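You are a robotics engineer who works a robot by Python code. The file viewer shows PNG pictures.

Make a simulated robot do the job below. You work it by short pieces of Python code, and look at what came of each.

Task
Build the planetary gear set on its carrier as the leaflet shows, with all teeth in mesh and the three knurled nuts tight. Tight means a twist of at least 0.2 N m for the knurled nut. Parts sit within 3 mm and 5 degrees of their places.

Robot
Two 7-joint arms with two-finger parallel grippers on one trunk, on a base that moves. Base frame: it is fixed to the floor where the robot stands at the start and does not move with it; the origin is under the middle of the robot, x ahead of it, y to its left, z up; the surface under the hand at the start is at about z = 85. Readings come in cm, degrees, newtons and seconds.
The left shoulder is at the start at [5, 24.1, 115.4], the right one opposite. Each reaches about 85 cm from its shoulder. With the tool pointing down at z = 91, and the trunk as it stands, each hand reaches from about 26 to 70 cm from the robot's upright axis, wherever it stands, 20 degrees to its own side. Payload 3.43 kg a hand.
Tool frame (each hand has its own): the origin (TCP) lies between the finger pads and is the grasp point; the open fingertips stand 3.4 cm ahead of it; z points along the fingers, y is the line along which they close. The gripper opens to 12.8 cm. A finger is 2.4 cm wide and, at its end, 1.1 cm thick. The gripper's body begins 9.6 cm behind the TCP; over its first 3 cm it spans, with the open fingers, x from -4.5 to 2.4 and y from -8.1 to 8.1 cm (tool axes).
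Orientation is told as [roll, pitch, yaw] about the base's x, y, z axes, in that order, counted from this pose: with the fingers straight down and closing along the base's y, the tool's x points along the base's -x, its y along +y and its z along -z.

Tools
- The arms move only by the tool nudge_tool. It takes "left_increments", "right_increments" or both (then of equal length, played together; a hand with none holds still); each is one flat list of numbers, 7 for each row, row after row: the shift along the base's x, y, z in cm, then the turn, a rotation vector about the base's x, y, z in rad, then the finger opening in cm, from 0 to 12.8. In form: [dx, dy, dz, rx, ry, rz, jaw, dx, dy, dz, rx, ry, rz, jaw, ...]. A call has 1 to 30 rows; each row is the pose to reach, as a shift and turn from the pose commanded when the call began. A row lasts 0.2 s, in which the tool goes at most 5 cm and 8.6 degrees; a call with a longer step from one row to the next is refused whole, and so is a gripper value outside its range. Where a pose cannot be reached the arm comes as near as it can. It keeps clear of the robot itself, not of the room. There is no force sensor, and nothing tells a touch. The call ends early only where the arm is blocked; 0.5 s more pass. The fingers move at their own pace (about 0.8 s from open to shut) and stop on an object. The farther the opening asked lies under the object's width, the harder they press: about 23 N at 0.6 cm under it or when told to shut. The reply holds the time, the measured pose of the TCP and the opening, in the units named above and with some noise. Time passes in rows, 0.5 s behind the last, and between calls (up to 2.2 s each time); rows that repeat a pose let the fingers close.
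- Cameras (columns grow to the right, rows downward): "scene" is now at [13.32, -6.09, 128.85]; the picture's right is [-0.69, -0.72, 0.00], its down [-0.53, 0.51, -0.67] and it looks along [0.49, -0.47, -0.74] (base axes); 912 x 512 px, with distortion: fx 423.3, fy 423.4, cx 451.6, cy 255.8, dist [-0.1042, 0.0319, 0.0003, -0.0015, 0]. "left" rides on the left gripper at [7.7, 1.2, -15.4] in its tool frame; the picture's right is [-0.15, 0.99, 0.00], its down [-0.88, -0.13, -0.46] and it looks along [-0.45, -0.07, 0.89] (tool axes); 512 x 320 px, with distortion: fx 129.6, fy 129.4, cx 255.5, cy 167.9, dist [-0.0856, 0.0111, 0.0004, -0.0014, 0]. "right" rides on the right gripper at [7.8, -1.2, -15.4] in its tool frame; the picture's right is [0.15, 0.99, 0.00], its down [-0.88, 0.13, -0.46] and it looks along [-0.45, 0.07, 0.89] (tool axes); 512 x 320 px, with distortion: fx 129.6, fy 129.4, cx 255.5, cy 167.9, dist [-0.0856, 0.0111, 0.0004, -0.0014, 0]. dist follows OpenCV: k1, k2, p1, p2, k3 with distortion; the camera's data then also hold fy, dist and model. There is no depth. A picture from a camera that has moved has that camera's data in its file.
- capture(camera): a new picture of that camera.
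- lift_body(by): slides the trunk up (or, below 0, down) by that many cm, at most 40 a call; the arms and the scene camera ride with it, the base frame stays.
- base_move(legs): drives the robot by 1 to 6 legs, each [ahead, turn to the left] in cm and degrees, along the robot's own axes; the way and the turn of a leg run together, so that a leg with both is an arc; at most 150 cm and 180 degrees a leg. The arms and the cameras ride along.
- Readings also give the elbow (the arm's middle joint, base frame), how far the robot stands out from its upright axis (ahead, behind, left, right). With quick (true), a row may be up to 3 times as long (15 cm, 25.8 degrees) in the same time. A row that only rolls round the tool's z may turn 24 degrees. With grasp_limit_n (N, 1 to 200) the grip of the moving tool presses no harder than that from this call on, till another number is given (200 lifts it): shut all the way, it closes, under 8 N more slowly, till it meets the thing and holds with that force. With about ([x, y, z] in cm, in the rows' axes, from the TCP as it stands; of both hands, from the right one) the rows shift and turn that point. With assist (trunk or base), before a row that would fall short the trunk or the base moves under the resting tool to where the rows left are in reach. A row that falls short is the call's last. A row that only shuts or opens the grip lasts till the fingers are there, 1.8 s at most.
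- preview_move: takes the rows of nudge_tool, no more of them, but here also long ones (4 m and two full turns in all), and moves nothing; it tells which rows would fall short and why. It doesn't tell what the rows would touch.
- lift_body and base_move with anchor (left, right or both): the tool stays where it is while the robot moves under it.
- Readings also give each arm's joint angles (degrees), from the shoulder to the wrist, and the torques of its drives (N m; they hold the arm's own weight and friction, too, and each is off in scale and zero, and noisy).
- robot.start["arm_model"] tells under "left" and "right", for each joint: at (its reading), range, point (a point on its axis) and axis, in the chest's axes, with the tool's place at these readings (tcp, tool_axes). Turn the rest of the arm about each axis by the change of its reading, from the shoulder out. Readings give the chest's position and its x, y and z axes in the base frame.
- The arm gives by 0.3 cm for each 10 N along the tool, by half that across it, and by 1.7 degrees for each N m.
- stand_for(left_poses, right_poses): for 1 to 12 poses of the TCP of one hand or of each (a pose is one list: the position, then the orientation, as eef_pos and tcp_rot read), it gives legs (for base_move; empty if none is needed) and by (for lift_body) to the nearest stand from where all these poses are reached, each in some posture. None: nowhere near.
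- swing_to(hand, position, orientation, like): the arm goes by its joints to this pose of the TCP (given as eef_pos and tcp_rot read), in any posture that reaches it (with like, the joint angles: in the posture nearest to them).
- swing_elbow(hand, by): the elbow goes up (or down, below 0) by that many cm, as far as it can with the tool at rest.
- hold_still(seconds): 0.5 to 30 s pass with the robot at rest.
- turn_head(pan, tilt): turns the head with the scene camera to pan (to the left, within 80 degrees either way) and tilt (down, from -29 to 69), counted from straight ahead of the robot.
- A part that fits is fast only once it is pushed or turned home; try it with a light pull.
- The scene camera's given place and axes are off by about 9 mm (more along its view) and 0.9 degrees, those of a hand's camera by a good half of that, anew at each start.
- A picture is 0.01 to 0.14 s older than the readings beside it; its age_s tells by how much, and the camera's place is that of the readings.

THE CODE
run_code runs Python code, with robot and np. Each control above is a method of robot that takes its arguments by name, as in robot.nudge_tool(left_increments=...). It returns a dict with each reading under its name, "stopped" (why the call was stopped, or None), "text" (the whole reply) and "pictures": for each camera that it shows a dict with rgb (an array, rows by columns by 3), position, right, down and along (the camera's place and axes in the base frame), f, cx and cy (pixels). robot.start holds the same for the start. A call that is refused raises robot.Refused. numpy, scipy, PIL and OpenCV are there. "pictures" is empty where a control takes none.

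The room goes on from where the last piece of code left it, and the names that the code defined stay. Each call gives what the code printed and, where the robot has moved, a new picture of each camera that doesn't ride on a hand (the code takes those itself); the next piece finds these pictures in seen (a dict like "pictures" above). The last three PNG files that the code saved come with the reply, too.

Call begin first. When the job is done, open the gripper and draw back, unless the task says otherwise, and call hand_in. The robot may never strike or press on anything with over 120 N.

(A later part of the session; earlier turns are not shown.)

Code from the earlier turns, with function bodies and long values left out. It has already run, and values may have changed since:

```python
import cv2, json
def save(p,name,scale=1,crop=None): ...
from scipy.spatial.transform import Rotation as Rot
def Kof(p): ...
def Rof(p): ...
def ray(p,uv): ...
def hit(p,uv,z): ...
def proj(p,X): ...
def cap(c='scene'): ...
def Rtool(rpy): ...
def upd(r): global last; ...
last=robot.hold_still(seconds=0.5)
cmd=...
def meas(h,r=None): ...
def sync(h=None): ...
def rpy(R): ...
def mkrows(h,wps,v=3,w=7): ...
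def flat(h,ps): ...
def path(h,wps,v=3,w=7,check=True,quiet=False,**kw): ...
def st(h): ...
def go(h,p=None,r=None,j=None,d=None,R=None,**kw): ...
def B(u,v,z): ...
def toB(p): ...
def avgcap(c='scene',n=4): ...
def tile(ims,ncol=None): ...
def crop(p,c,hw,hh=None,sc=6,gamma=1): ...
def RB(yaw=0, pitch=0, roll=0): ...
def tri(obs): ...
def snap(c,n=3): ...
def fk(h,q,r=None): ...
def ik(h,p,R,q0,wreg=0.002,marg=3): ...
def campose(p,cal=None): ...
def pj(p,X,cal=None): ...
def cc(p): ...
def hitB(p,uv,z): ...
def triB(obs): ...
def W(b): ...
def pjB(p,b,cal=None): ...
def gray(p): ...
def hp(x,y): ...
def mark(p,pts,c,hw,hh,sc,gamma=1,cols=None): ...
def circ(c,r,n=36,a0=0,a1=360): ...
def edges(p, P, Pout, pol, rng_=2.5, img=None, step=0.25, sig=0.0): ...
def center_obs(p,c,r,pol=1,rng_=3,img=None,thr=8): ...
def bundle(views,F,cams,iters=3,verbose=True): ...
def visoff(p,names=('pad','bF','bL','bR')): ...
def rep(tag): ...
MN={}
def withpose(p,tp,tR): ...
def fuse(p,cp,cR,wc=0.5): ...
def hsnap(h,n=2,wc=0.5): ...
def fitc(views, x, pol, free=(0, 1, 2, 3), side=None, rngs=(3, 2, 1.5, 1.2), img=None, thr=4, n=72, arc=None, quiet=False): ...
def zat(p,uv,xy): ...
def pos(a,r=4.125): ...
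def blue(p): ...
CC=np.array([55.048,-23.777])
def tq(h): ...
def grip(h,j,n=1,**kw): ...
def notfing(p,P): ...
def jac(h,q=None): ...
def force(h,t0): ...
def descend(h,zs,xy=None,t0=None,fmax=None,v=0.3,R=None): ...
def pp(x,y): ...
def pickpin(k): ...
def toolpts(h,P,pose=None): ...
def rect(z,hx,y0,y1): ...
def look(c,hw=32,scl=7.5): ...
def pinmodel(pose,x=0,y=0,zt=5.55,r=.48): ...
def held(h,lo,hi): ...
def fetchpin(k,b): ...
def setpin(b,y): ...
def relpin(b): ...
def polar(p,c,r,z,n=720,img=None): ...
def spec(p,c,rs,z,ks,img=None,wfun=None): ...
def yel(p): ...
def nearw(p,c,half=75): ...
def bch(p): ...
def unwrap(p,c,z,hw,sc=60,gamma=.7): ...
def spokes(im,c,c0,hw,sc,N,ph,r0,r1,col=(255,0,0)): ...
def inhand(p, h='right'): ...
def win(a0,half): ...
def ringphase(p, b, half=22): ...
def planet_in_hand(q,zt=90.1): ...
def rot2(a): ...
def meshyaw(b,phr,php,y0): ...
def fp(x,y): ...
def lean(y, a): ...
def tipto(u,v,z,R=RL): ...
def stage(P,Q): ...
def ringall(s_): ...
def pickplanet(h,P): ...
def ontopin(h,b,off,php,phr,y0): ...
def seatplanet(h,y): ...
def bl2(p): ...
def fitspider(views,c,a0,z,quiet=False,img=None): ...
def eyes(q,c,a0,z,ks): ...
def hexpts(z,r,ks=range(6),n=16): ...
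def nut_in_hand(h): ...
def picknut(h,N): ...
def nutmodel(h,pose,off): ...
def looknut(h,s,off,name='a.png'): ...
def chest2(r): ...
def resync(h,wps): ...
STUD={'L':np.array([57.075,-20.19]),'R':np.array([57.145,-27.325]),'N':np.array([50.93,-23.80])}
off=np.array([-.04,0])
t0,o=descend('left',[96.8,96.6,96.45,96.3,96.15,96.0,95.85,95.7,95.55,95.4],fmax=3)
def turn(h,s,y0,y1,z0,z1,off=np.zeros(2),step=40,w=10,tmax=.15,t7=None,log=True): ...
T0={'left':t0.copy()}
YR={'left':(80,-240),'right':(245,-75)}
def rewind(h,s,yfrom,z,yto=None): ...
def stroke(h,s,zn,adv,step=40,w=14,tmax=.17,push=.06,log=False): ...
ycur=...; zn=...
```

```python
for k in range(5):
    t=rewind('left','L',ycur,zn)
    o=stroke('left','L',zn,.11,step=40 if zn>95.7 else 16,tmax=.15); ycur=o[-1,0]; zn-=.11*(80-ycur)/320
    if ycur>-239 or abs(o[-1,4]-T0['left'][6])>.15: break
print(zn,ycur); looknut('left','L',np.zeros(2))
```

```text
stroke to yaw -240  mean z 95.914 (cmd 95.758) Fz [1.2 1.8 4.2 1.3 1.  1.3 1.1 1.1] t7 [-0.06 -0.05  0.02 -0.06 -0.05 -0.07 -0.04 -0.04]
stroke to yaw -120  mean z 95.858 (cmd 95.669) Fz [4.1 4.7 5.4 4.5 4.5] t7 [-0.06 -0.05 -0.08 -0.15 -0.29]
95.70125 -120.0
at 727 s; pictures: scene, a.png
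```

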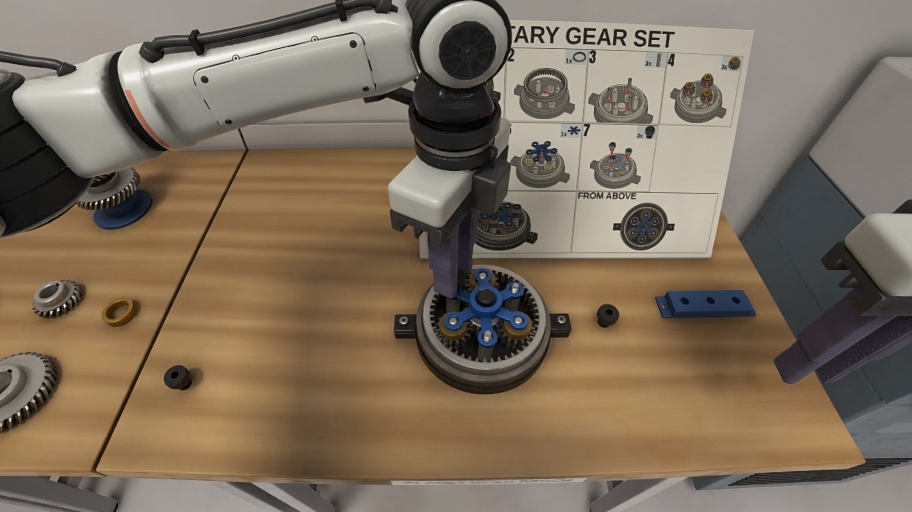

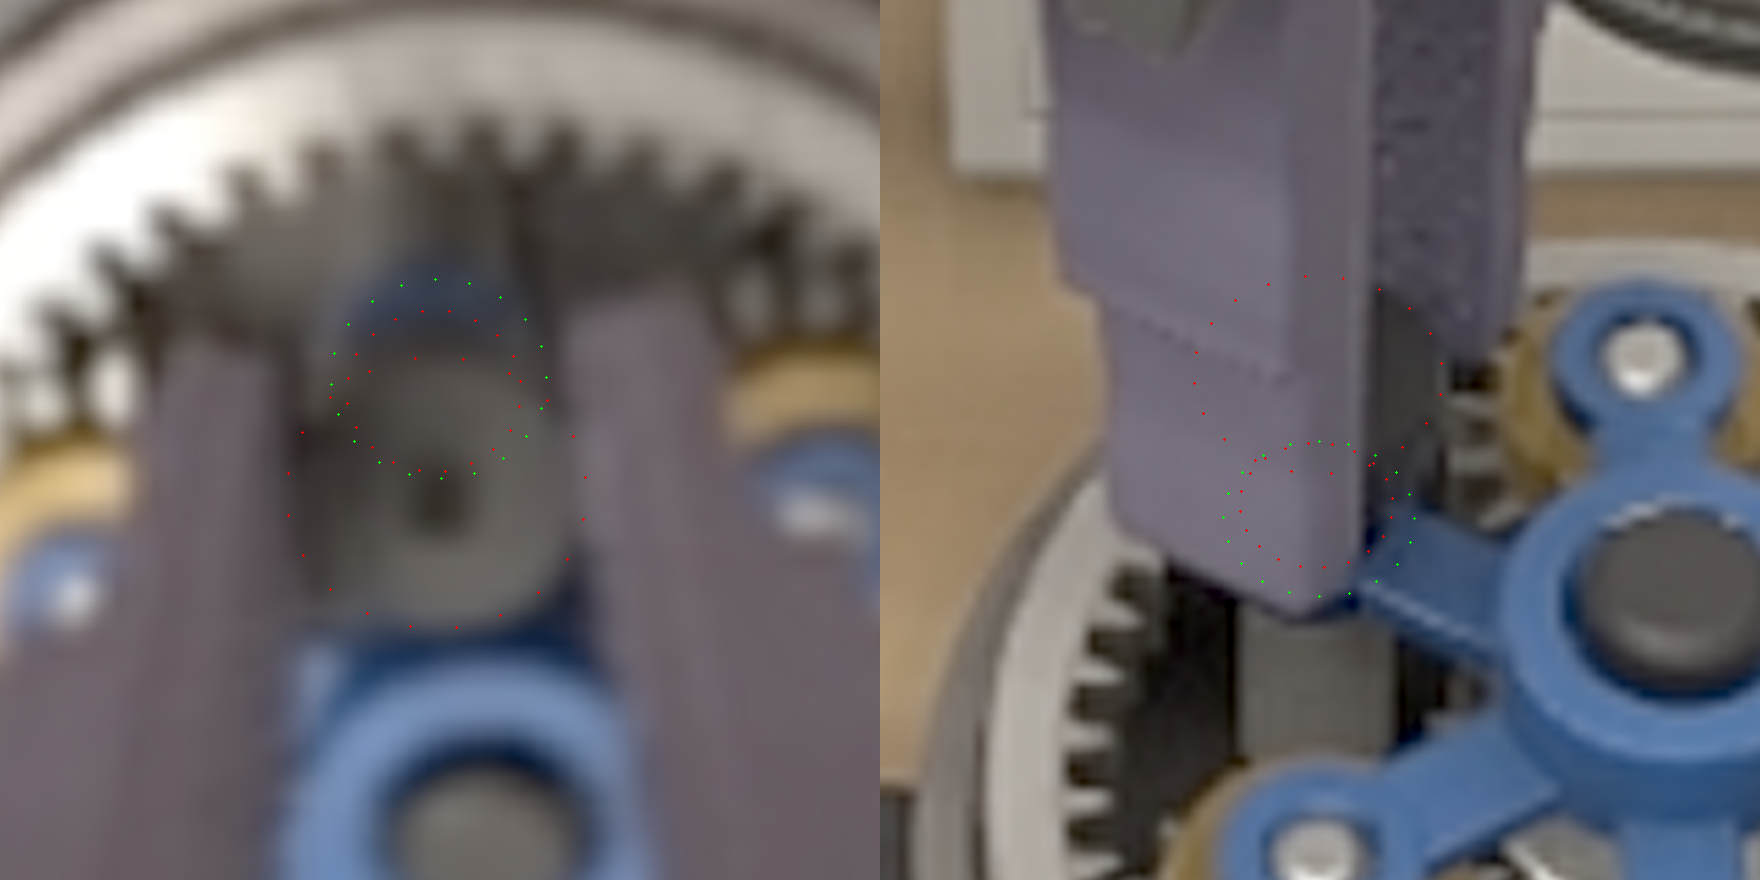

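```python
for i in range(3):
    upd(robot.hold_still(seconds=.5)); print(tq('left')[6])
grip('left',3.15,2); 
for i in range(3):
    upd(robot.hold_still(seconds=.5)); print(tq('left')[6])
go('left',d=[0,0,3],v=.7,quiet=True)
NW=[]
for u,v,z,yy,pt,ro in [(57,-20,98.5,-120,0,0),(57,-20,98.5,-180,0,0),(57,-20,98.5,-60,0,0),(57,-20,98.5,60,0,0),(57,-20,98.5,0,0,0)]:
    go('left',p=B(u,v,z),R=RB(yy,pt,ro),j=12.8,w=8.5,quiet=True); NW.append(hsnap('left'))
# a low side view from the left
go('left',p=B(55,-4,99),R=RB(-90),quiet=True)
sc=snap('scene',4)
print('dot',fitc(NW,[*STUD['L'],93.2,.35],-1,n=24,rngs=(2,1.5,1.2),quiet=True))
print('head',fitc(NW+[sc],[*STUD['L'],93.0,1.25],-1,n=36,side='far',rngs=(2,1.5,1.2),quiet=True))
for a in (0,120,180,240,300):
    print(a,fitc(NW+[sc],[*pos(a),90.7,.53],-1,img=blue,n=24,rngs=(2,1.5,1.2),quiet=True),fitc(NW+[sc],[*pos(a),90.7,1.03],1,img=blue,side='far',n=36,rngs=(2,1.5,1.2),quiet=True))
save(mark(sc,[circ([*STUD['L'],90.68],.8,24),circ([*STUD['L'],92.93],1.25,24)],pjB(sc,[*CC,91])[0],60,60,12,.55),'a.png')
```

```text
-0.2
-0.15
-0.09
left p [ 48.98 -35.47  95.77] rpy [   0.    -0.2 -136.6] err [-0.01   0.099  0.129] rerr [-0.138  0.145 -0.1  ] w 3.15 q [ 84  12 -82  90  85 -96 -43]
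-0.01
0.03
-0.02
dot [ 57.101 -20.14   93.436   0.252]
head [ 57.08  -20.197  93.131   1.254]
0 [ 59.125 -23.658  90.735   0.442] [ 59.15  -23.705  90.772   1.025]
120 [ 52.958 -20.225  90.749   0.422] [ 52.954 -20.239  90.723   1.013]
180 [ 50.945 -23.794  90.842   0.494] [ 50.947 -23.812  90.968   1.089]
240 [ 53.027 -27.291  90.714   0.443] [ 53.029 -27.352  91.025   0.951]
300 [ 57.109 -27.285  90.724   0.491] [ 57.109 -27.213  90.89    1.133]
at 747 s; pictures: scene, a.png
```

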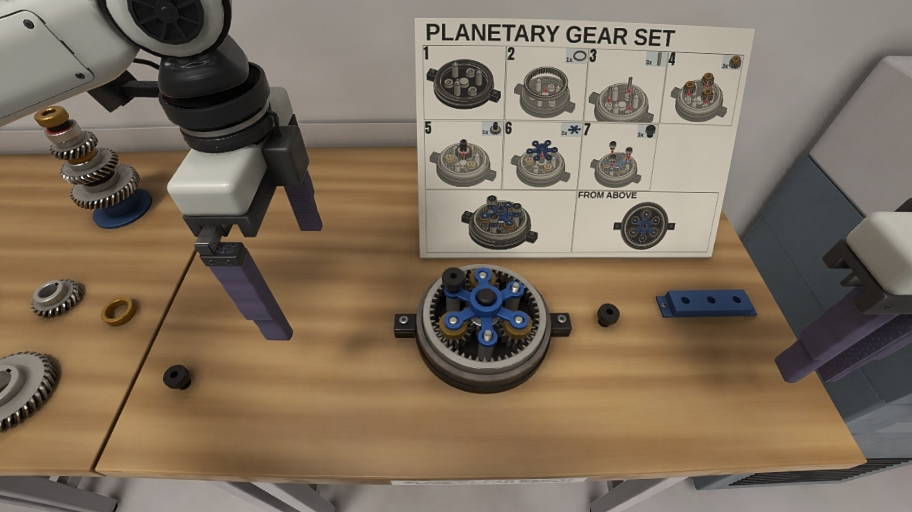

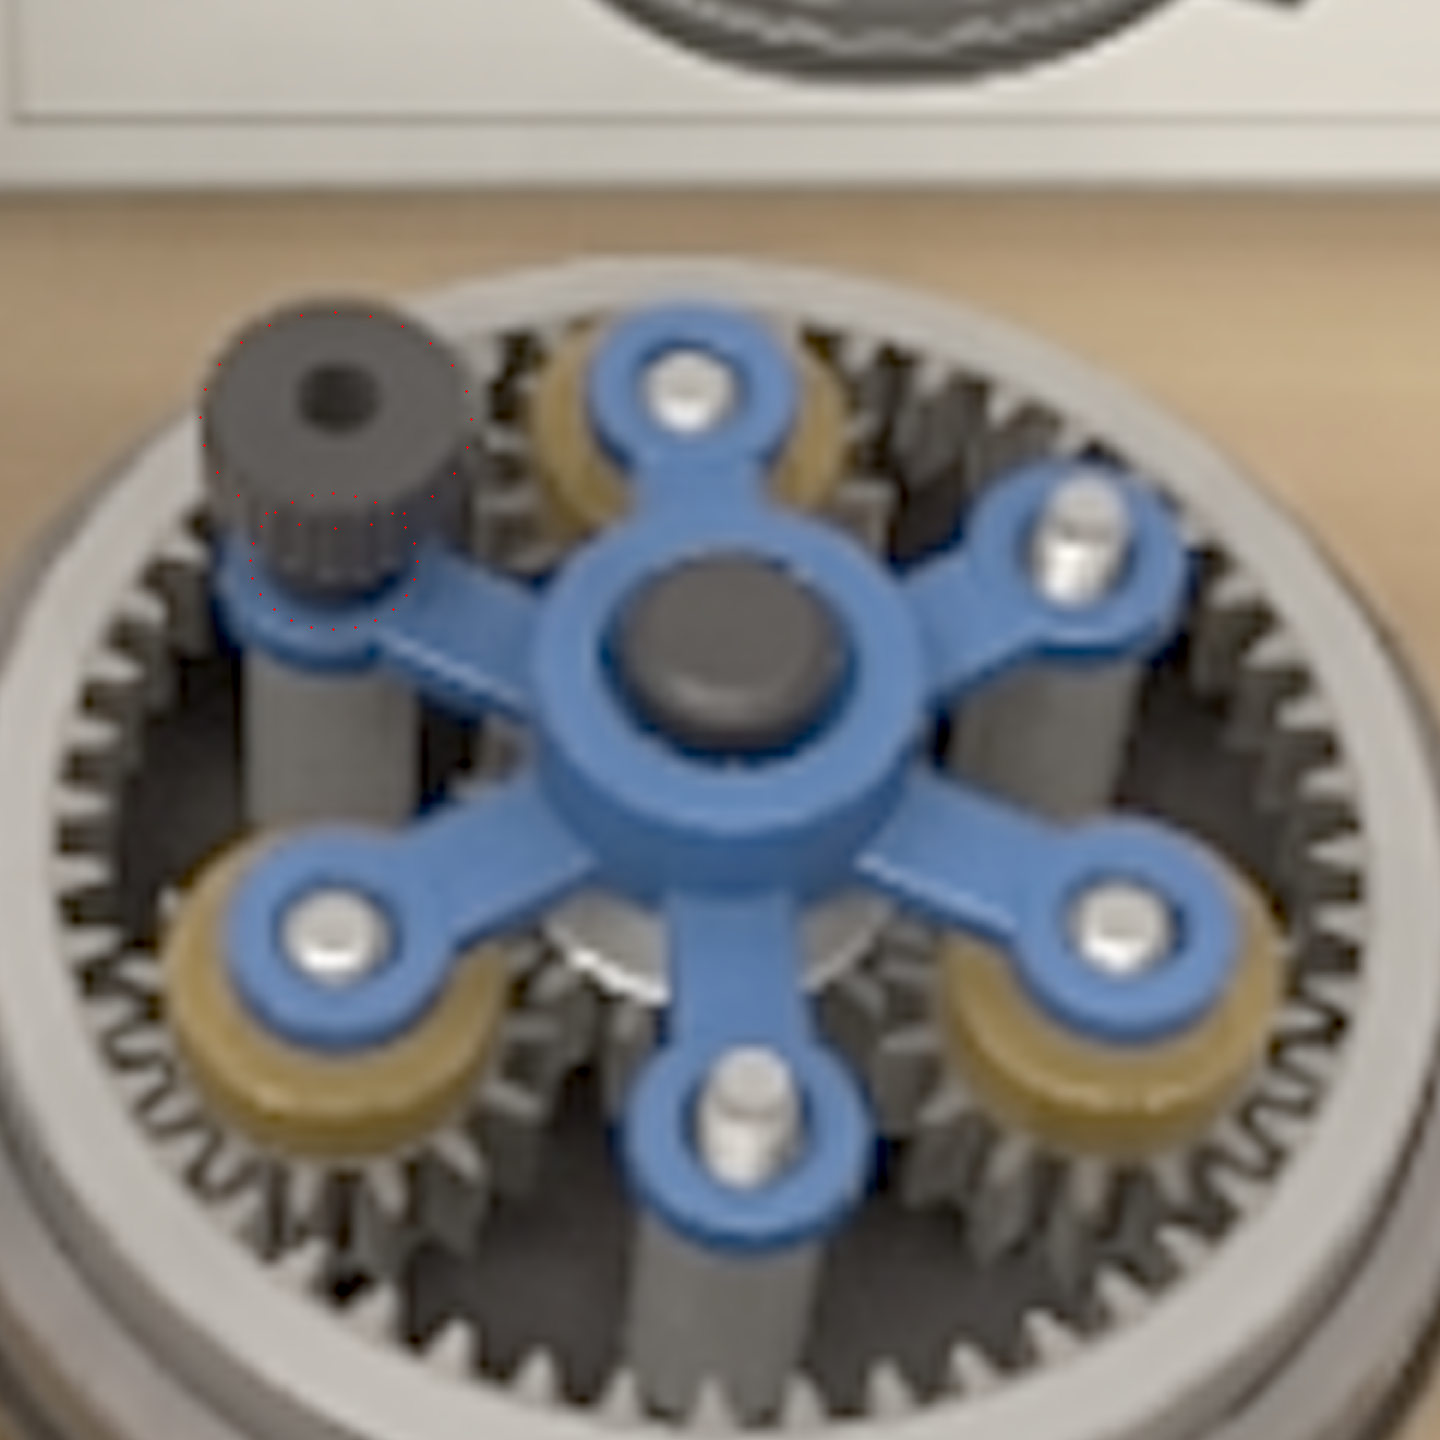

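```python
def campos_to_tcp(h,c,R): return W(c)-R@MN[h][0]
Rs=lean(-90,78)
Pt=campos_to_tcp('left',[57.1,-10.5,92.0],Rs); print(toB(Pt))
q,e=ik('left',Pt,Rs,np.array(last['left_joint angles'])); print(q.round(),e,toB(fk('left',q)[2])[[3,5]])
print('low points',toolpts('left',[[1.2,0,3.4],[2.4,0,-9.6],[10.5,0,-13],[10.5,0,-18]],(Pt,Rs)))
ps=mkrows('left',[dict(p=Pt+W([0,10,5]),R=Rs),dict(p=Pt+W([0,0,2])),dict(p=Pt)])
print(len(ps),robot.preview_move(left_increments=flat('left',ps))['text'])
```

```text
[ 55.9   -27.164  96.33 ]
[ 34.  27. -47. 100. 104. -49. -60.] 0.0012307311381014275 [[ 35.129  16.995  95.938]
 [ 55.906  -4.08  101.231]]
low points [[ 55.9   -30.241  94.449]
 [ 55.9   -17.275  95.978]
 [ 55.9   -12.265  88.762]
 [ 55.9    -7.375  89.802]]
17 every row is in reach
at 747 s; pictures: scene
```

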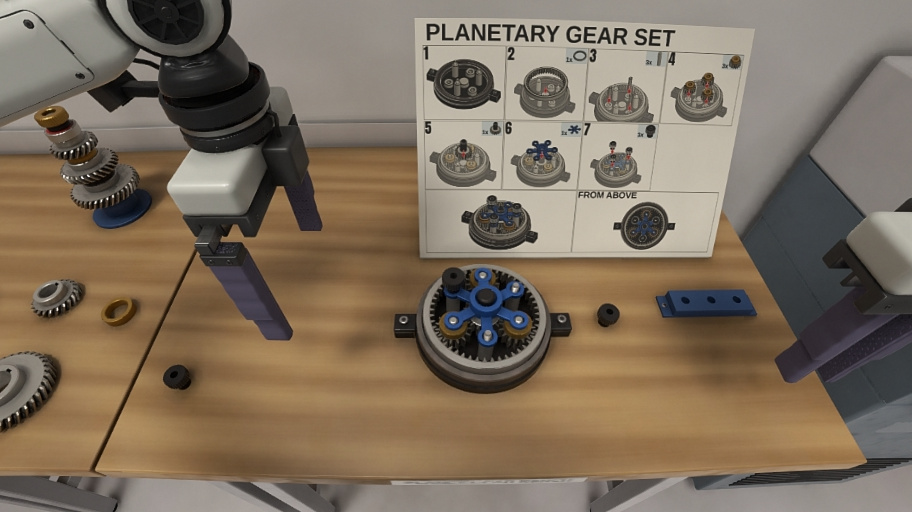

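```python
go('left',p=Pt+W([0,10,7]),R=Rs,w=6); print(toB(np.array(last['left_elbow'])))
go('left',p=Pt+W([0,0,3]),v=2); el=toB(np.array(last['left_elbow'])); print(el)
a1=hsnap('left',3)
if el[2]>99:
    go('left',p=Pt,v=1); print(toB(np.array(last['left_elbow'])))
a2=hsnap('left',4)
def nutpts(s,zb): return [circ([*STUD[s],zb],.8,24),circ([*STUD[s],zb+2.25],1.25,24)]
save(tile([cv2.flip(mark(q,nutpts('L',90.72),pjB(q,[*STUD['L'],91.5])[0],45,32,10,.6),-1) for q in (a1,a2)],1),'a.png')
```

```text
left p [ 48.75 -32.27 103.57] rpy [   0.4  -78.  -107.1] err [0.027 0.064 0.24 ] rerr [-0.024 -0.08  -0.209] w 12.78 q [ 44  48 -50 108 126 -49 -64]
[ 34.408  26.191 103.89 ]
left p [ 45.9  -41.87  99.45] rpy [   0.3  -78.  -106.9] err [0.017 0.052 0.12 ] rerr [-0.018 -0.06  -0.107] w 12.78 q [ 46  34 -60 103 114 -39 -59]
[ 38.323  20.123 100.59 ]
left p [ 45.7  -42.    96.56] rpy [   0.4  -77.9 -107.1] err [-0.183 -0.078  0.23 ] rerr [ 0.072 -0.109 -0.209] w 12.78 q [ 43  33 -60 100 116 -39 -65]
[37.491 19.48  99.58 ]
at 753 s; pictures: scene, a.png
```

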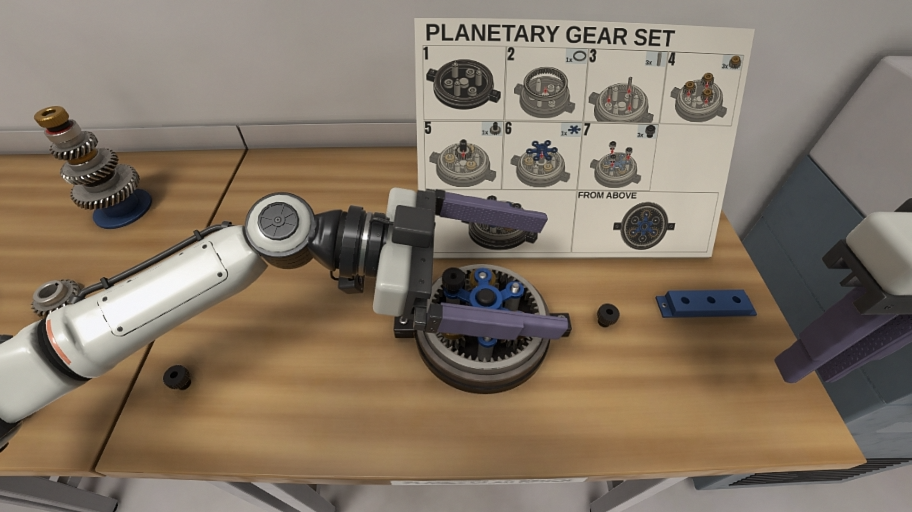

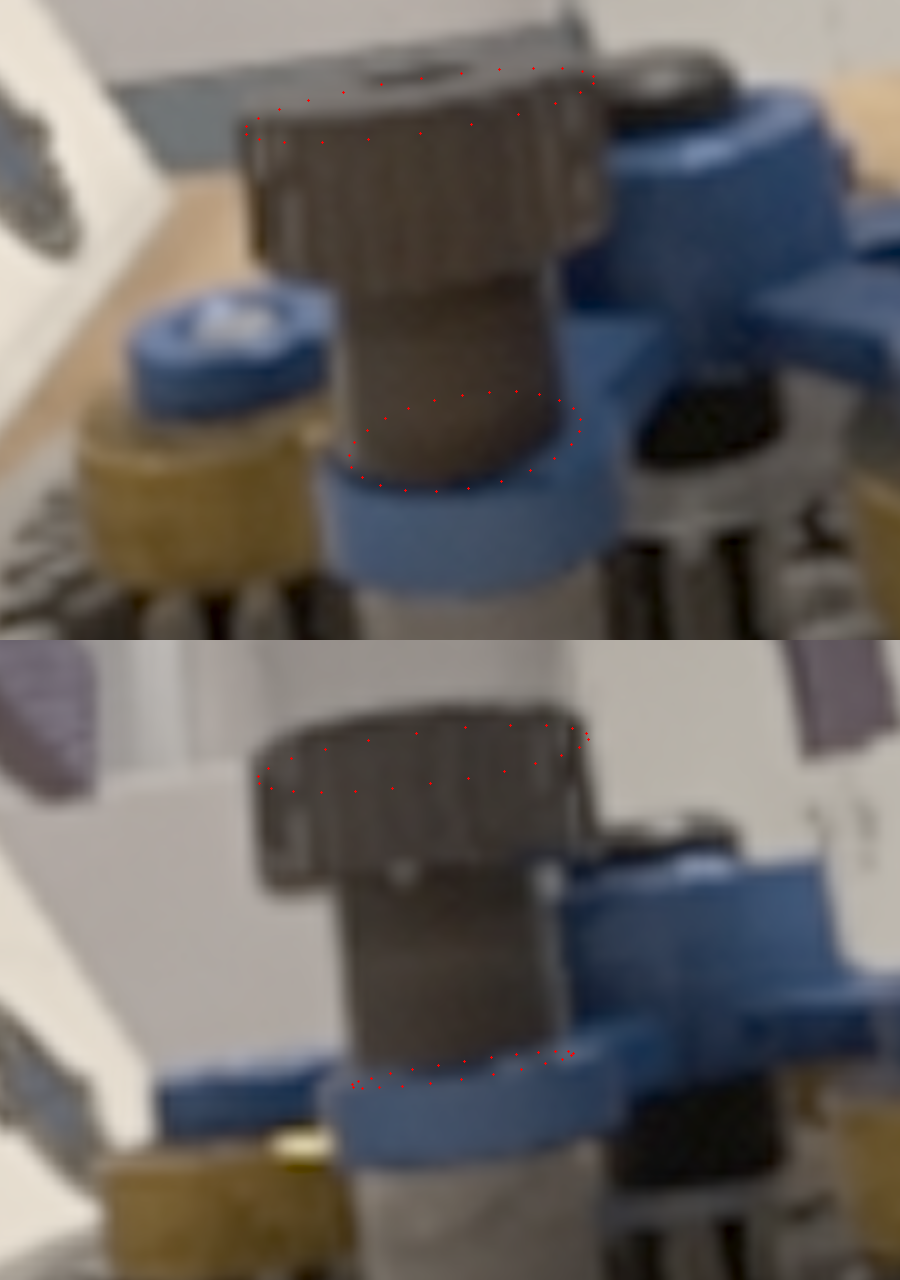

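```python
go('left',p=Pt+W([0,0,4]),v=1.5,quiet=True)
go('left',p=Pt+W([0,10,8]),v=2,quiet=True)
go('left',p=B(56,-10,102),R=RB(-90),w=6,quiet=True)
go('left',p=B(*STUD['L'],99),R=RB(0),j=3.15)
go('left',p=B(*STUD['L'],95.62),v=.6)
T0['left']=tq('left'); grip('left',0,3); print(force('left',T0['left']))
o=turn('left','L',0,-60,95.6,95.59,step=6,w=3,tmax=.42)
```

```text
left p [ 48.9  -35.54  99.17] rpy [ -0.1  -0.5 -16.4] err [-0.09   0.029  0.17 ] rerr [-0.237 -0.451  0.1  ] w 3.19 q [ 89  12 -81  90  88 -99  78]
left p [ 48.95 -35.6   95.87] rpy [ -0.2  -0.3 -16.8] err [-0.04  -0.031  0.25 ] rerr [-0.278 -0.23  -0.301] w 3.19 q [ 85  12 -83  90  85 -96  78]
left p [ 48.95 -35.59  95.87] rpy [  0.   -0.3 -16.7] err [-0.04  -0.021  0.25 ] rerr [-0.086 -0.287 -0.2  ] w 2.47 q [ 85  12 -83  90  85 -96  78]
[ 0.197 -0.078 -0.629 -0.027]
yaw -6 zc 95.60 z 95.87 F [-0.03 -0.18 -0.66  0.3 ] t7 -0.34 ry 0.6 w 2.47 q7 72.5
yaw -12 zc 95.60 z 95.87 F [ 0.18 -0.15 -0.89  0.29] t7 -0.31 ry 0.2 w 2.47 q7 66.1
yaw -18 zc 95.60 z 95.86 F [ 0.13 -0.29 -0.75  0.33] t7 -0.35 ry 0.3 w 2.47 q7 60.2
yaw -24 zc 95.60 z 95.86 F [ 0.2  -0.21 -0.62  0.32] t7 -0.35 ry 0.6 w 2.47 q7 54.3
yaw -30 zc 95.59 z 95.86 F [-0.03  0.01  2.    0.34] t7 -0.37 ry 0.3 w 2.47 q7 48.1
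yaw -36 zc 95.59 z 95.85 F [ 0.3  -0.01  0.06  0.21] t7 -0.25 ry 0.2 w 2.48 q7 42.0
yaw -42 zc 95.59 z 95.85 F [ 0.31 -0.09 -0.83  0.18] t7 -0.21 ry 0.4 w 2.51 q7 36.3
yaw -48 zc 95.59 z 95.85 F [ 0.23 -0.08 -0.51  0.16] t7 -0.19 ry 0.4 w 2.51 q7 30.1
yaw -54 zc 95.59 z 95.85 F [ 0.23 -0.09 -0.05  0.09] t7 -0.12 ry 0.2 w 2.47 q7 24.0
yaw -60 zc 95.59 z 95.85 F [ 0.12 -0.27 -0.71  0.26] t7 -0.29 ry 0.4 w 2.47 q7 18.3
at 771 s; pictures: scene
```

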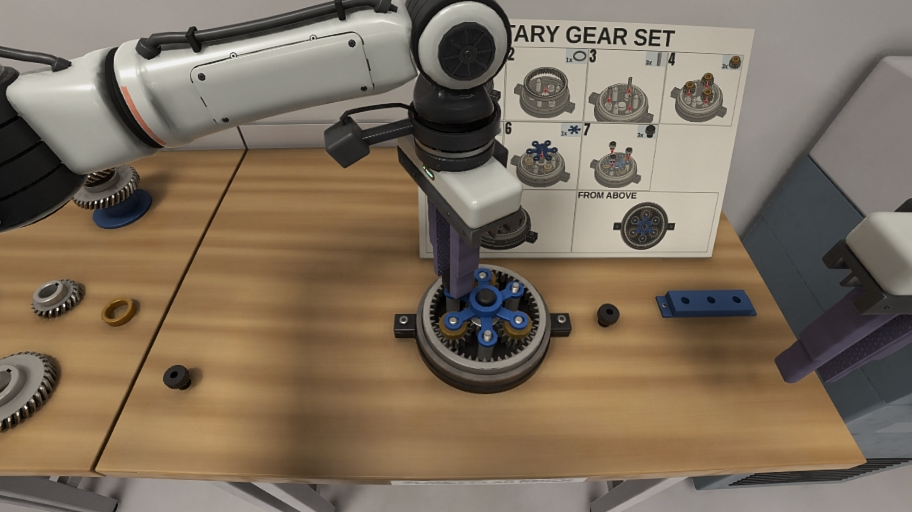

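```python
grip('left',3.15,2); go('left',d=[0,0,3],v=.7,quiet=True)
def resync2(h,c,z=99):
    E=[];Er=[]
    for d in [(1,0,0),(0,1,.5),(-1,0,0),(0,-1,.5),(1,1,0),(-1,-1,.5),(1,-1,0),(0,0,0)]:
        go(h,p=B(c[0]+d[0],c[1]+d[1],z+d[2]),quiet=True); raw=snap(h,1); m=MN[h]
        E+=[meas(h)[0]-cmd[h]['p'],raw['position']-cmd[h]['R']@m[0]-cmd[h]['p']]
        Er+=[Rot.from_matrix(meas(h)[1]@cmd[h]['R'].T).as_rotvec(),Rot.from_matrix(Rof(raw)@m[1].T@cmd[h]['R'].T).as_rotvec()]
    e=np.mean(E,0); er=np.mean(Er,0); print('mean err',toB(e),'eef only',toB(np.mean(E[::2],0)),'sd',np.std(E,0)/4,'rot',np.degrees(er))
    cmd[h]['p']=cmd[h]['p']+(e+np.mean(E[::2],0))/2; cmd[h]['R']=Rot.from_rotvec(er).as_matrix()@cmd[h]['R']
go('left',R=RB(72),quiet=True)
resync2('left',STUD['L'])
go('left',p=B(*STUD['L'],95.55),R=RB(72),v=.6)
tb=np.mean([upd(robot.hold_still(seconds=.5))['left_joint torques'] for i in range(3)],0); T0['left']=tb; print(tb)
grip('left',0,3)
o=turn('left','L',72,48,95.55,95.55,step=4,w=4,tmax=.45)
```

```text
left p [ 48.97 -35.57  95.85] rpy [ -0.2  -0.3 -76.7] err [-0.02  -0.001  0.26 ] rerr [-0.338  0.125 -0.201] w 3.16 q [ 85  12 -83  90  85 -96  18]
mean err [0.045 0.011 0.098] eef only [0.075 0.046 0.121] sd [0.015 0.015 0.015] rot [-0.15  -0.188 -0.072]
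left p [ 49.05 -35.55  95.54] rpy [ 0.3  0.1 55.4] err [ 0.06   0.019 -0.01 ] rerr [ 0.088  0.304 -0.1  ] w 3.16 q [ 84  12 -82  90  84 -97 149]
[15.833  0.377  6.553  0.827  0.15   0.153 -0.02 ]
left p [ 49.09 -35.57  95.59] rpy [ 0.1  0.1 55.4] err [ 0.1   -0.001  0.04 ] rerr [-0.026  0.139 -0.1  ] w 2.47 q [ 84  12 -82  90  84 -97 149]
yaw 68 zc 95.55 z 95.59 F [ 2.28 -0.27  0.26  0.12] t7 -0.14 ry 0.3 w 2.48 q7 146.0
yaw 64 zc 95.55 z 95.59 F [ 2.57 -0.44 -0.12  0.13] t7 -0.16 ry 0.5 w 2.48 q7 142.3
yaw 60 zc 95.55 z 95.59 F [ 2.54 -0.16 -0.19  0.24] t7 -0.26 ry 0.6 w 2.48 q7 138.1
yaw 56 zc 95.55 z 95.58 F [ 2.71 -0.25  0.66  0.36] t7 -0.39 ry 0.8 w 2.48 q7 134.7
yaw 52 zc 95.55 z 95.58 F [ 2.68 -0.26  0.73  0.38] t7 -0.39 ry 0.8 w 2.47 q7 130.7
yaw 48 zc 95.55 z 95.57 F [ 1.96 -0.55  0.86  0.3 ] t7 -0.31 ry 0.5 w 2.49 q7 126.1
at 790 s; pictures: scene
```

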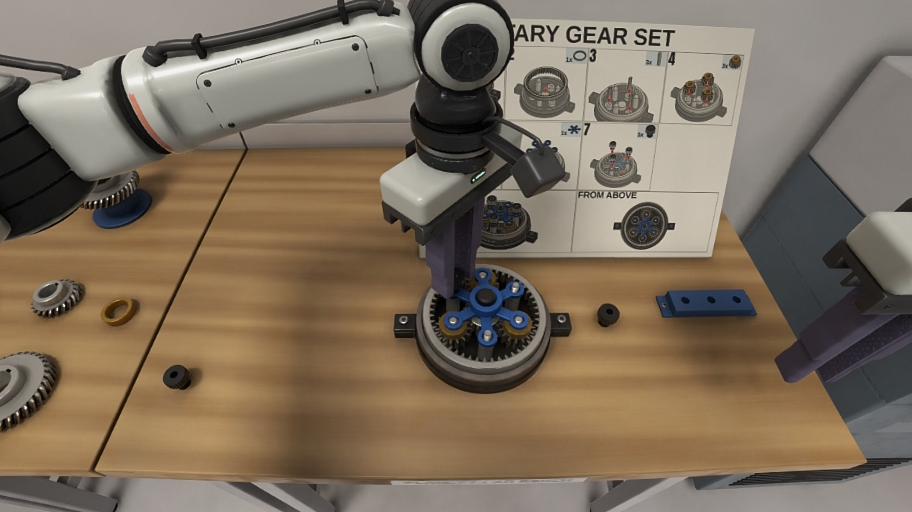

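```python
grip('left',3.15,2); go('left',d=[0,0,3.6],v=.7,quiet=True)
go('left',p=B(52,0,99),R=RB(0),quiet=True)
off=picknut('left',np.array([47.44,10.745]))
go('left',p=B(*(STUD['N']-rot2(0)@off),99.3),v=1.2,quiet=True); held('left',2.1,2.6)
go('left',p=B(*(STUD['N']-rot2(0)@off),97.1),v=.6)
looknut('left','N',off)
```

```text
left p [ 49.02 -35.59  95.61] rpy [ 0.2  0.1 31.5] err [ 0.03  -0.021  0.06 ] rerr [ 0.118  0.19  -0.   ] w 3.18 q [ 84  12 -82  90  84 -97 126]
z 90.60 err [0.1  0.03 0.04] F [0. 0. 0. 0.] w 3.58
z 90.20 err [0.02 0.03 0.12] F [0.06 0.08 0.09 0.03] w 3.58
z 89.95 err [-0.14 -0.03  0.1 ] F [ 0.13 -0.05 -0.65 -0.  ] w 3.58
z 89.82 err [-0.04 -0.04  0.05] F [-0.09  0.04  0.45  0.  ] w 3.58
before [0.024 0.032]
left p [48.49 -3.2  89.85] rpy [  0.    0.  -16.2] err [-0.048 -0.029  0.03 ] rerr [ 0.  -0.   0.3] w 2.47 q [ 70  74 -78 128  81 -87  54]
[ 0.368 -0.05  -1.471  0.021]
in hand [0.055 0.034]
left p [ 41.99 -37.29  97.1 ] rpy [  0.    0.  -16.2] err [-0.021  0.011  0.   ] rerr [ 0.  -0.   0.3] w 2.47 q [ 86   7 -82  97  88 -98  91]
at 813 s; pictures: scene, a.png
```

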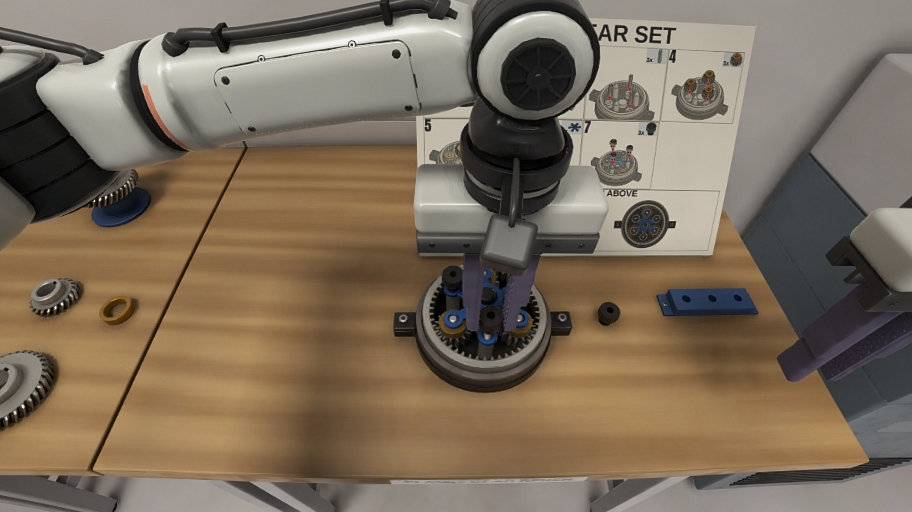

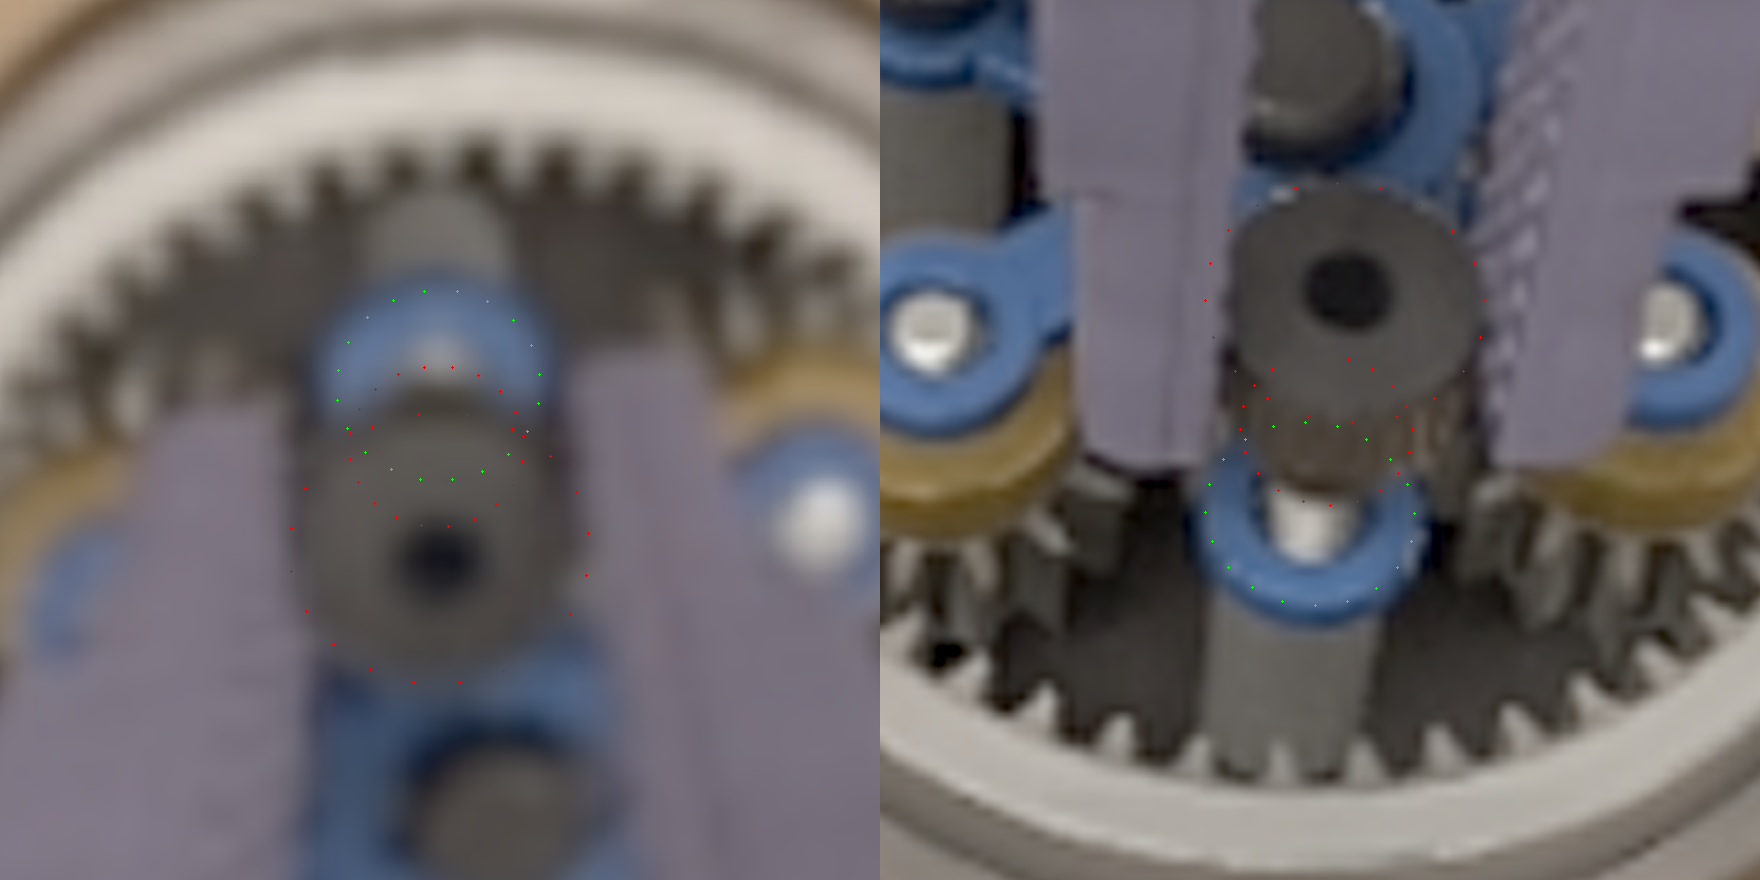

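```python
def startnut(h,s,off):
    y0,y1=YR[h]
    go(h,p=B(*(STUD[s]-rot2(y0)@off),97.1),R=RB(y0),w=8,quiet=True)
    go(h,d=[0,0,-.2],quiet=True)
    t0,o=descend(h,[96.7,96.55,96.4,96.3,96.2,96.1,96.0,95.9],fmax=3.2); T0[h]=t0
    zc=o[-1][0]; zn=zc+o[-1][2][2]/28; print('contact at',zn)
    oo=turn(h,s,y0,y1,zn-.14,zn-.24,off)
    zn-=.1
    _,o=descend(h,[zn,zn+.15,zn+.3,zn+.1,zn],t0=t0)
    return zn,o[2][2][2]
YR['left']=(72,-248)
zn,pull=startnut('left','N',np.array([.05,0])); ycur=-248; print(zn,pull)
```

```text
z 96.70 err [-0.02 -0.13  0.13] F [0. 0. 0. 0.] w 2.47
z 96.55 err [-0.12  0.07  0.1 ] F [ 0.16 -0.14 -0.32 -0.02] w 2.47
z 96.40 err [-0.06 -0.05  0.03] F [ 0.25 -0.3  -0.46 -0.06] w 2.47
z 96.30 err [ 0.04  0.06 -0.01] F [ 0.28 -0.12 -0.09 -0.05] w 2.47
z 96.20 err [0.03 0.06 0.08] F [ 0.98 -0.29 -1.03 -0.04] w 2.47
z 96.10 err [0.09 0.02 0.05] F [ 0.93  0.31 -0.43 -0.01] w 2.47
z 96.00 err [0.08 0.02 0.15] F [ 2.23  0.21  2.7  -0.07] w 2.47
z 95.90 err [0.08 0.02 0.25] F [ 2.21  0.44  5.76 -0.03] w 2.47
contact at 96.1058367684312
yaw 32 zc 95.95 z 96.14 F [2.4  0.46 4.98 0.05] t7 -0.1 ry 0.5 w 2.47 q7 122.8
yaw -8 zc 95.94 z 96.15 F [ 2.47 -0.01  4.42  0.01] t7 -0.07 ry 0.3 w 2.47 q7 82.8
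yaw -48 zc 95.93 z 96.14 F [ 0.76 -0.14  4.7   0.02] t7 -0.06 ry 0.0 w 2.47 q7 42.4
yaw -88 zc 95.92 z 96.08 F [ 0.55 -0.1   5.71 -0.01] t7 -0.05 ry 0.1 w 2.47 q7 2.2
yaw -128 zc 95.90 z 96.07 F [ 0.43 -0.41  4.54  0.02] t7 -0.08 ry 0.0 w 2.47 q7 -37.8
yaw -168 zc 95.89 z 96.05 F [ 0.9  -0.11  4.46  0.  ] t7 -0.05 ry -0.3 w 2.47 q7 -78.1
yaw -208 zc 95.88 z 96.18 F [ 2.27 -0.38  4.97  0.03] t7 -0.08 ry 0.0 w 2.47 q7 -117.7
yaw -248 zc 95.87 z 96.16 F [ 2.62 -0.99  2.59 -0.02] t7 -0.06 ry 0.1 w 2.47 q7 -157.7
z 96.01 err [ 0.03 -0.11  0.15] F [ 2.83 -1.33 -1.29 -0.06] w 2.47
z 96.16 err [ 0.03 -0.11  0.01] F [ 3.3  -1.94 -5.41 -0.05] w 2.47
z 96.31 err [ 0.03 -0.11 -0.14] F [ 3.37 -2.38 -7.6  -0.06] w 2.47
z 96.11 err [ 0.03 -0.1   0.06] F [ 2.34 -1.38 -0.33  0.04] w 2.47
z 96.01 err [ 0.03 -0.1   0.15] F [ 2.22 -0.91  2.02  0.02] w 2.47
96.00583676843121 -7.599905420843892
at 830 s; pictures: scene
```

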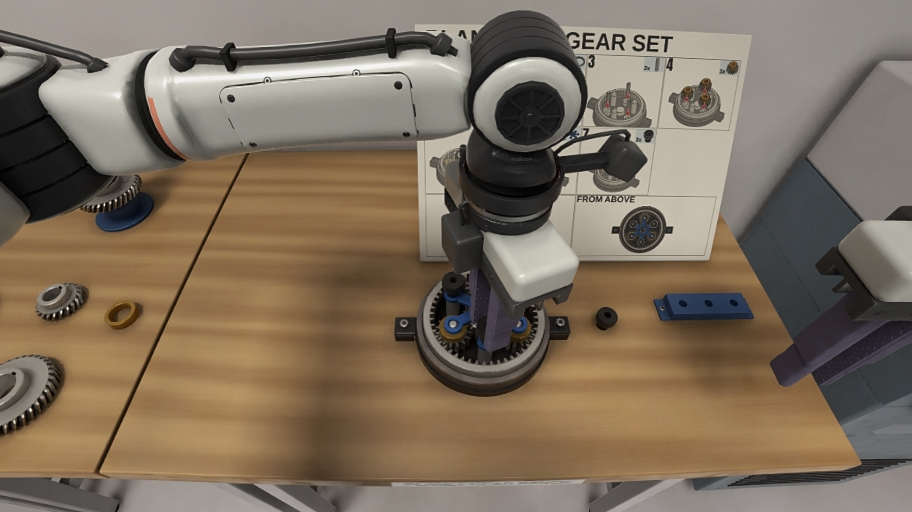

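```python
STUD['N']=STUD['N']+[.03,-.01]
def rundown(h,s,zn,ycur):
    y0,y1=YR[h]; tot=320
    for k in range(6):
        rewind(h,s,ycur,zn)
        o=stroke(h,s,zn,.11,step=40 if tot<1200 else 20,tmax=.17,push=.03); ycur=o[-1,0]; zn-=.11*(y0-ycur)/320; tot+=y0-ycur
        if abs(o[-1,4]-T0[h][6])>.17: break
    print('total',tot,'zn',zn,'yaw',ycur); return zn,ycur
zn,ycur=rundown('left','N',zn,ycur)
```

```text
stroke to yaw -248  mean z 95.944 (cmd 95.914) Fz [-0.1  0.4 -0.2 -0.4 -0.9 -0.9 -0.6 -0.4] t7 [-0.07 -0.06  0.   -0.06 -0.1  -0.03 -0.07 -0.07]
stroke to yaw -248  mean z 95.954 (cmd 95.804) Fz [-0.5 -0.8 -0.1 -0.3 -0.4  0.1 -0.2 -0.4] t7 [ 0.05 -0.05 -0.05 -0.06 -0.03 -0.02 -0.08 -0.07]
stroke to yaw -248  mean z 95.877 (cmd 95.694) Fz [-0.8 -0.2 -0.4 -0.5 -0.3  0.  -0.4 -0.5] t7 [-0.06 -0.07 -0.05 -0.04 -0.08 -0.06 -0.06 -0.06]
stroke to yaw -108  mean z 95.822 (cmd 95.611) Fz [-0.4  2.2  2.7  2.5  3.7  2.7  2.4  2.3  2.5] t7 [-0.07 -0.06 -0.07 -0.08  0.03 -0.06 -0.15 -0.21 -0.3 ]
total 1460.0 zn 95.61396176843121 yaw -108.0
at 886 s; pictures: scene
```

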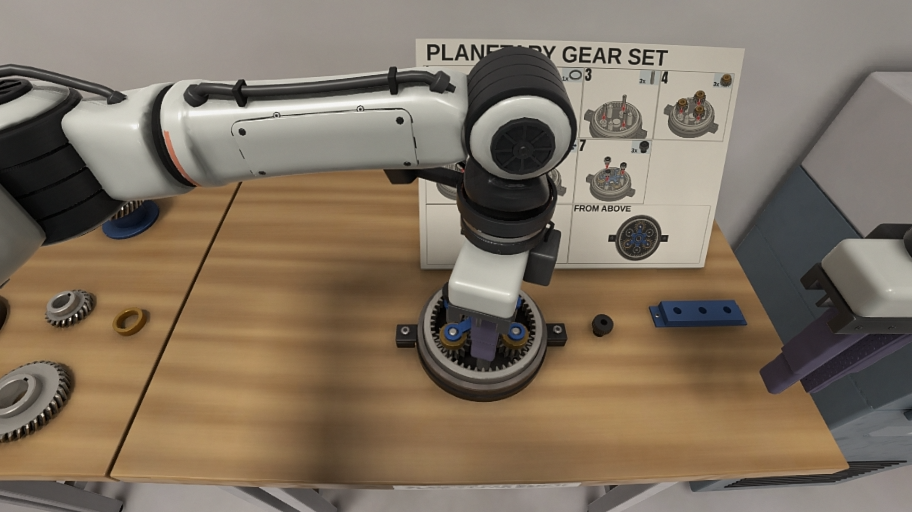

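```python
print(last['chest position'],last['trunk travel left (down, up)'])
o=turn('left','N',-108,-150,95.58,95.57,step=6,w=3,tmax=.45)
```

```text
[6.83, -22.48, 121.09] [-38.0, 2.1]
yaw -114 zc 95.58 z 95.77 F [ 0.57 -0.37  2.49  0.21] t7 -0.26 ry 0.4 w 2.51 q7 -23.8
yaw -120 zc 95.58 z 95.74 F [ 0.6  -0.24  2.46  0.12] t7 -0.17 ry 0.1 w 2.5 q7 -30.0
yaw -126 zc 95.58 z 95.73 F [ 0.52 -0.61  0.4   0.09] t7 -0.15 ry -0.1 w 2.47 q7 -36.2
yaw -132 zc 95.57 z 95.73 F [ 0.3  -0.24 -0.18  0.21] t7 -0.26 ry 0.4 w 2.47 q7 -41.6
yaw -138 zc 95.57 z 95.73 F [ 0.26 -0.31 -0.44  0.24] t7 -0.28 ry 0.6 w 2.47 q7 -47.5
yaw -144 zc 95.57 z 95.73 F [ 1.69 -0.93 -1.42  0.28] t7 -0.32 ry 0.6 w 2.47 q7 -53.5
yaw -150 zc 95.57 z 95.73 F [ 2.3  -0.73  0.23  0.29] t7 -0.33 ry 0.8 w 2.47 q7 -59.0
at 890 s; pictures: scene
```

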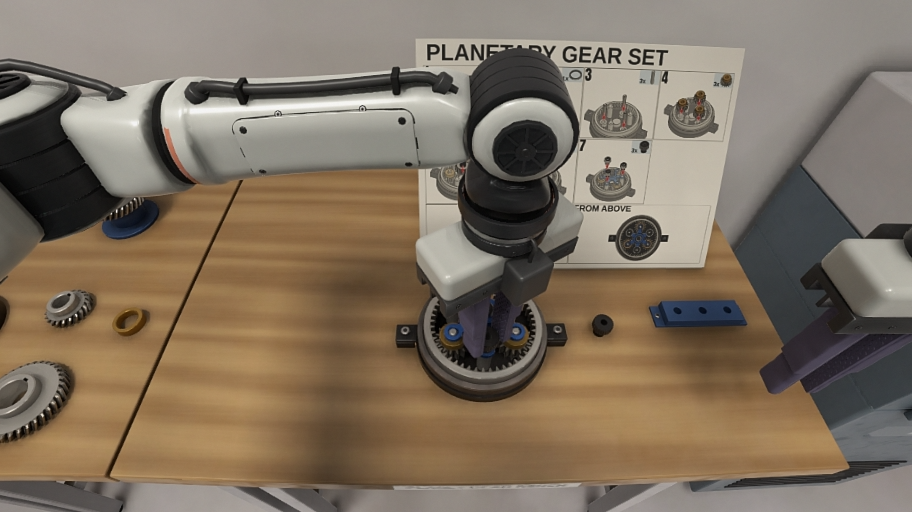

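```python
o=turn('left','N',-150,-162,95.57,95.57,step=4,w=4,tmax=.4)
grip('left',3.15,2); go('left',d=[0,0,3],v=.7,quiet=True)
go('left',R=RB(-160),quiet=True)
resync2('left',STUD['N'])
go('left',p=B(*STUD['N'],95.55),R=RB(-160),v=.6)
tb=np.mean([upd(robot.hold_still(seconds=.5))['left_joint torques'] for i in range(3)],0); T0['left']=tb; print(tb)
grip('left',0,3)
o=turn('left','N',-160,-196,95.55,95.55,step=4,w=4,tmax=.37)
```

```text
yaw -154 zc 95.57 z 95.73 F [ 1.05 -0.87 -0.21  0.24] t7 -0.3 ry 0.6 w 2.47 q7 -63.3
yaw -158 zc 95.57 z 95.73 F [ 0.81 -0.17 -0.22  0.24] t7 -0.3 ry 0.5 w 2.47 q7 -67.4
yaw -162 zc 95.57 z 95.72 F [ 0.42 -0.19 -0.25  0.32] t7 -0.37 ry 0.6 w 2.47 q7 -71.3
left p [ 42.01 -37.21  95.72] rpy [   0.     0.1 -178.6] err [-0.089  0.093  0.15 ] rerr [ 0.003 -0.1   -0.1  ] w 3.16 q [ 84   7 -87  97  84 -93 -72]
mean err [-0.065  0.074  0.08 ] eef only [-0.063  0.047  0.078] sd [0.018 0.016 0.016] rot [ 0.003 -0.047 -0.031]
left p [ 42.19 -37.29  95.54] rpy [   0.     0.1 -176.6] err [ 0.091  0.013 -0.01 ] rerr [ 0.006 -0.1   -0.1  ] w 3.16 q [ 84   7 -88  97  84 -92 -70]
[14.64   0.16   6.603  0.8    0.107  0.133 -0.017]
left p [ 42.18 -37.24  95.57] rpy [  -0.1    0.1 -176.6] err [0.081 0.063 0.02 ] rerr [ 0.106 -0.094 -0.1  ] w 2.47 q [ 84   7 -88  97  84 -93 -70]
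yaw -164 zc 95.55 z 95.65 F [-2.38  2.59 -0.3   0.32] t7 -0.36 ry 0.6 w 2.47 q7 -73.5
yaw -168 zc 95.55 z 95.65 F [-2.37  2.55 -0.36  0.35] t7 -0.37 ry 0.9 w 2.47 q7 -77.3
yaw -172 zc 95.55 z 95.64 F [-2.28  2.78  0.17  0.3 ] t7 -0.34 ry 0.6 w 2.47 q7 -81.4
yaw -176 zc 95.55 z 95.45 F [-1.84  2.54 -0.36  0.24] t7 -0.27 ry 0.4 w 2.49 q7 -86.0
yaw -180 zc 95.55 z 95.45 F [-0.96  2.33 -0.49  0.24] t7 -0.26 ry 0.5 w 2.49 q7 -89.6
yaw -184 zc 95.55 z 95.45 F [-0.5   2.81 -0.04  0.16] t7 -0.18 ry 0.2 w 2.5 q7 -93.9
yaw -188 zc 95.55 z 95.46 F [-0.84  2.51 -2.21  0.15] t7 -0.18 ry 0.3 w 2.49 q7 -97.9
yaw -192 zc 95.55 z 95.46 F [-0.34  3.04 -0.53  0.14] t7 -0.16 ry 0.4 w 2.5 q7 -101.8
yaw -196 zc 95.55 z 95.46 F [-0.54  3.1  -0.3   0.13] t7 -0.15 ry 0.1 w 2.47 q7 -106.1
at 908 s; pictures: scene
```

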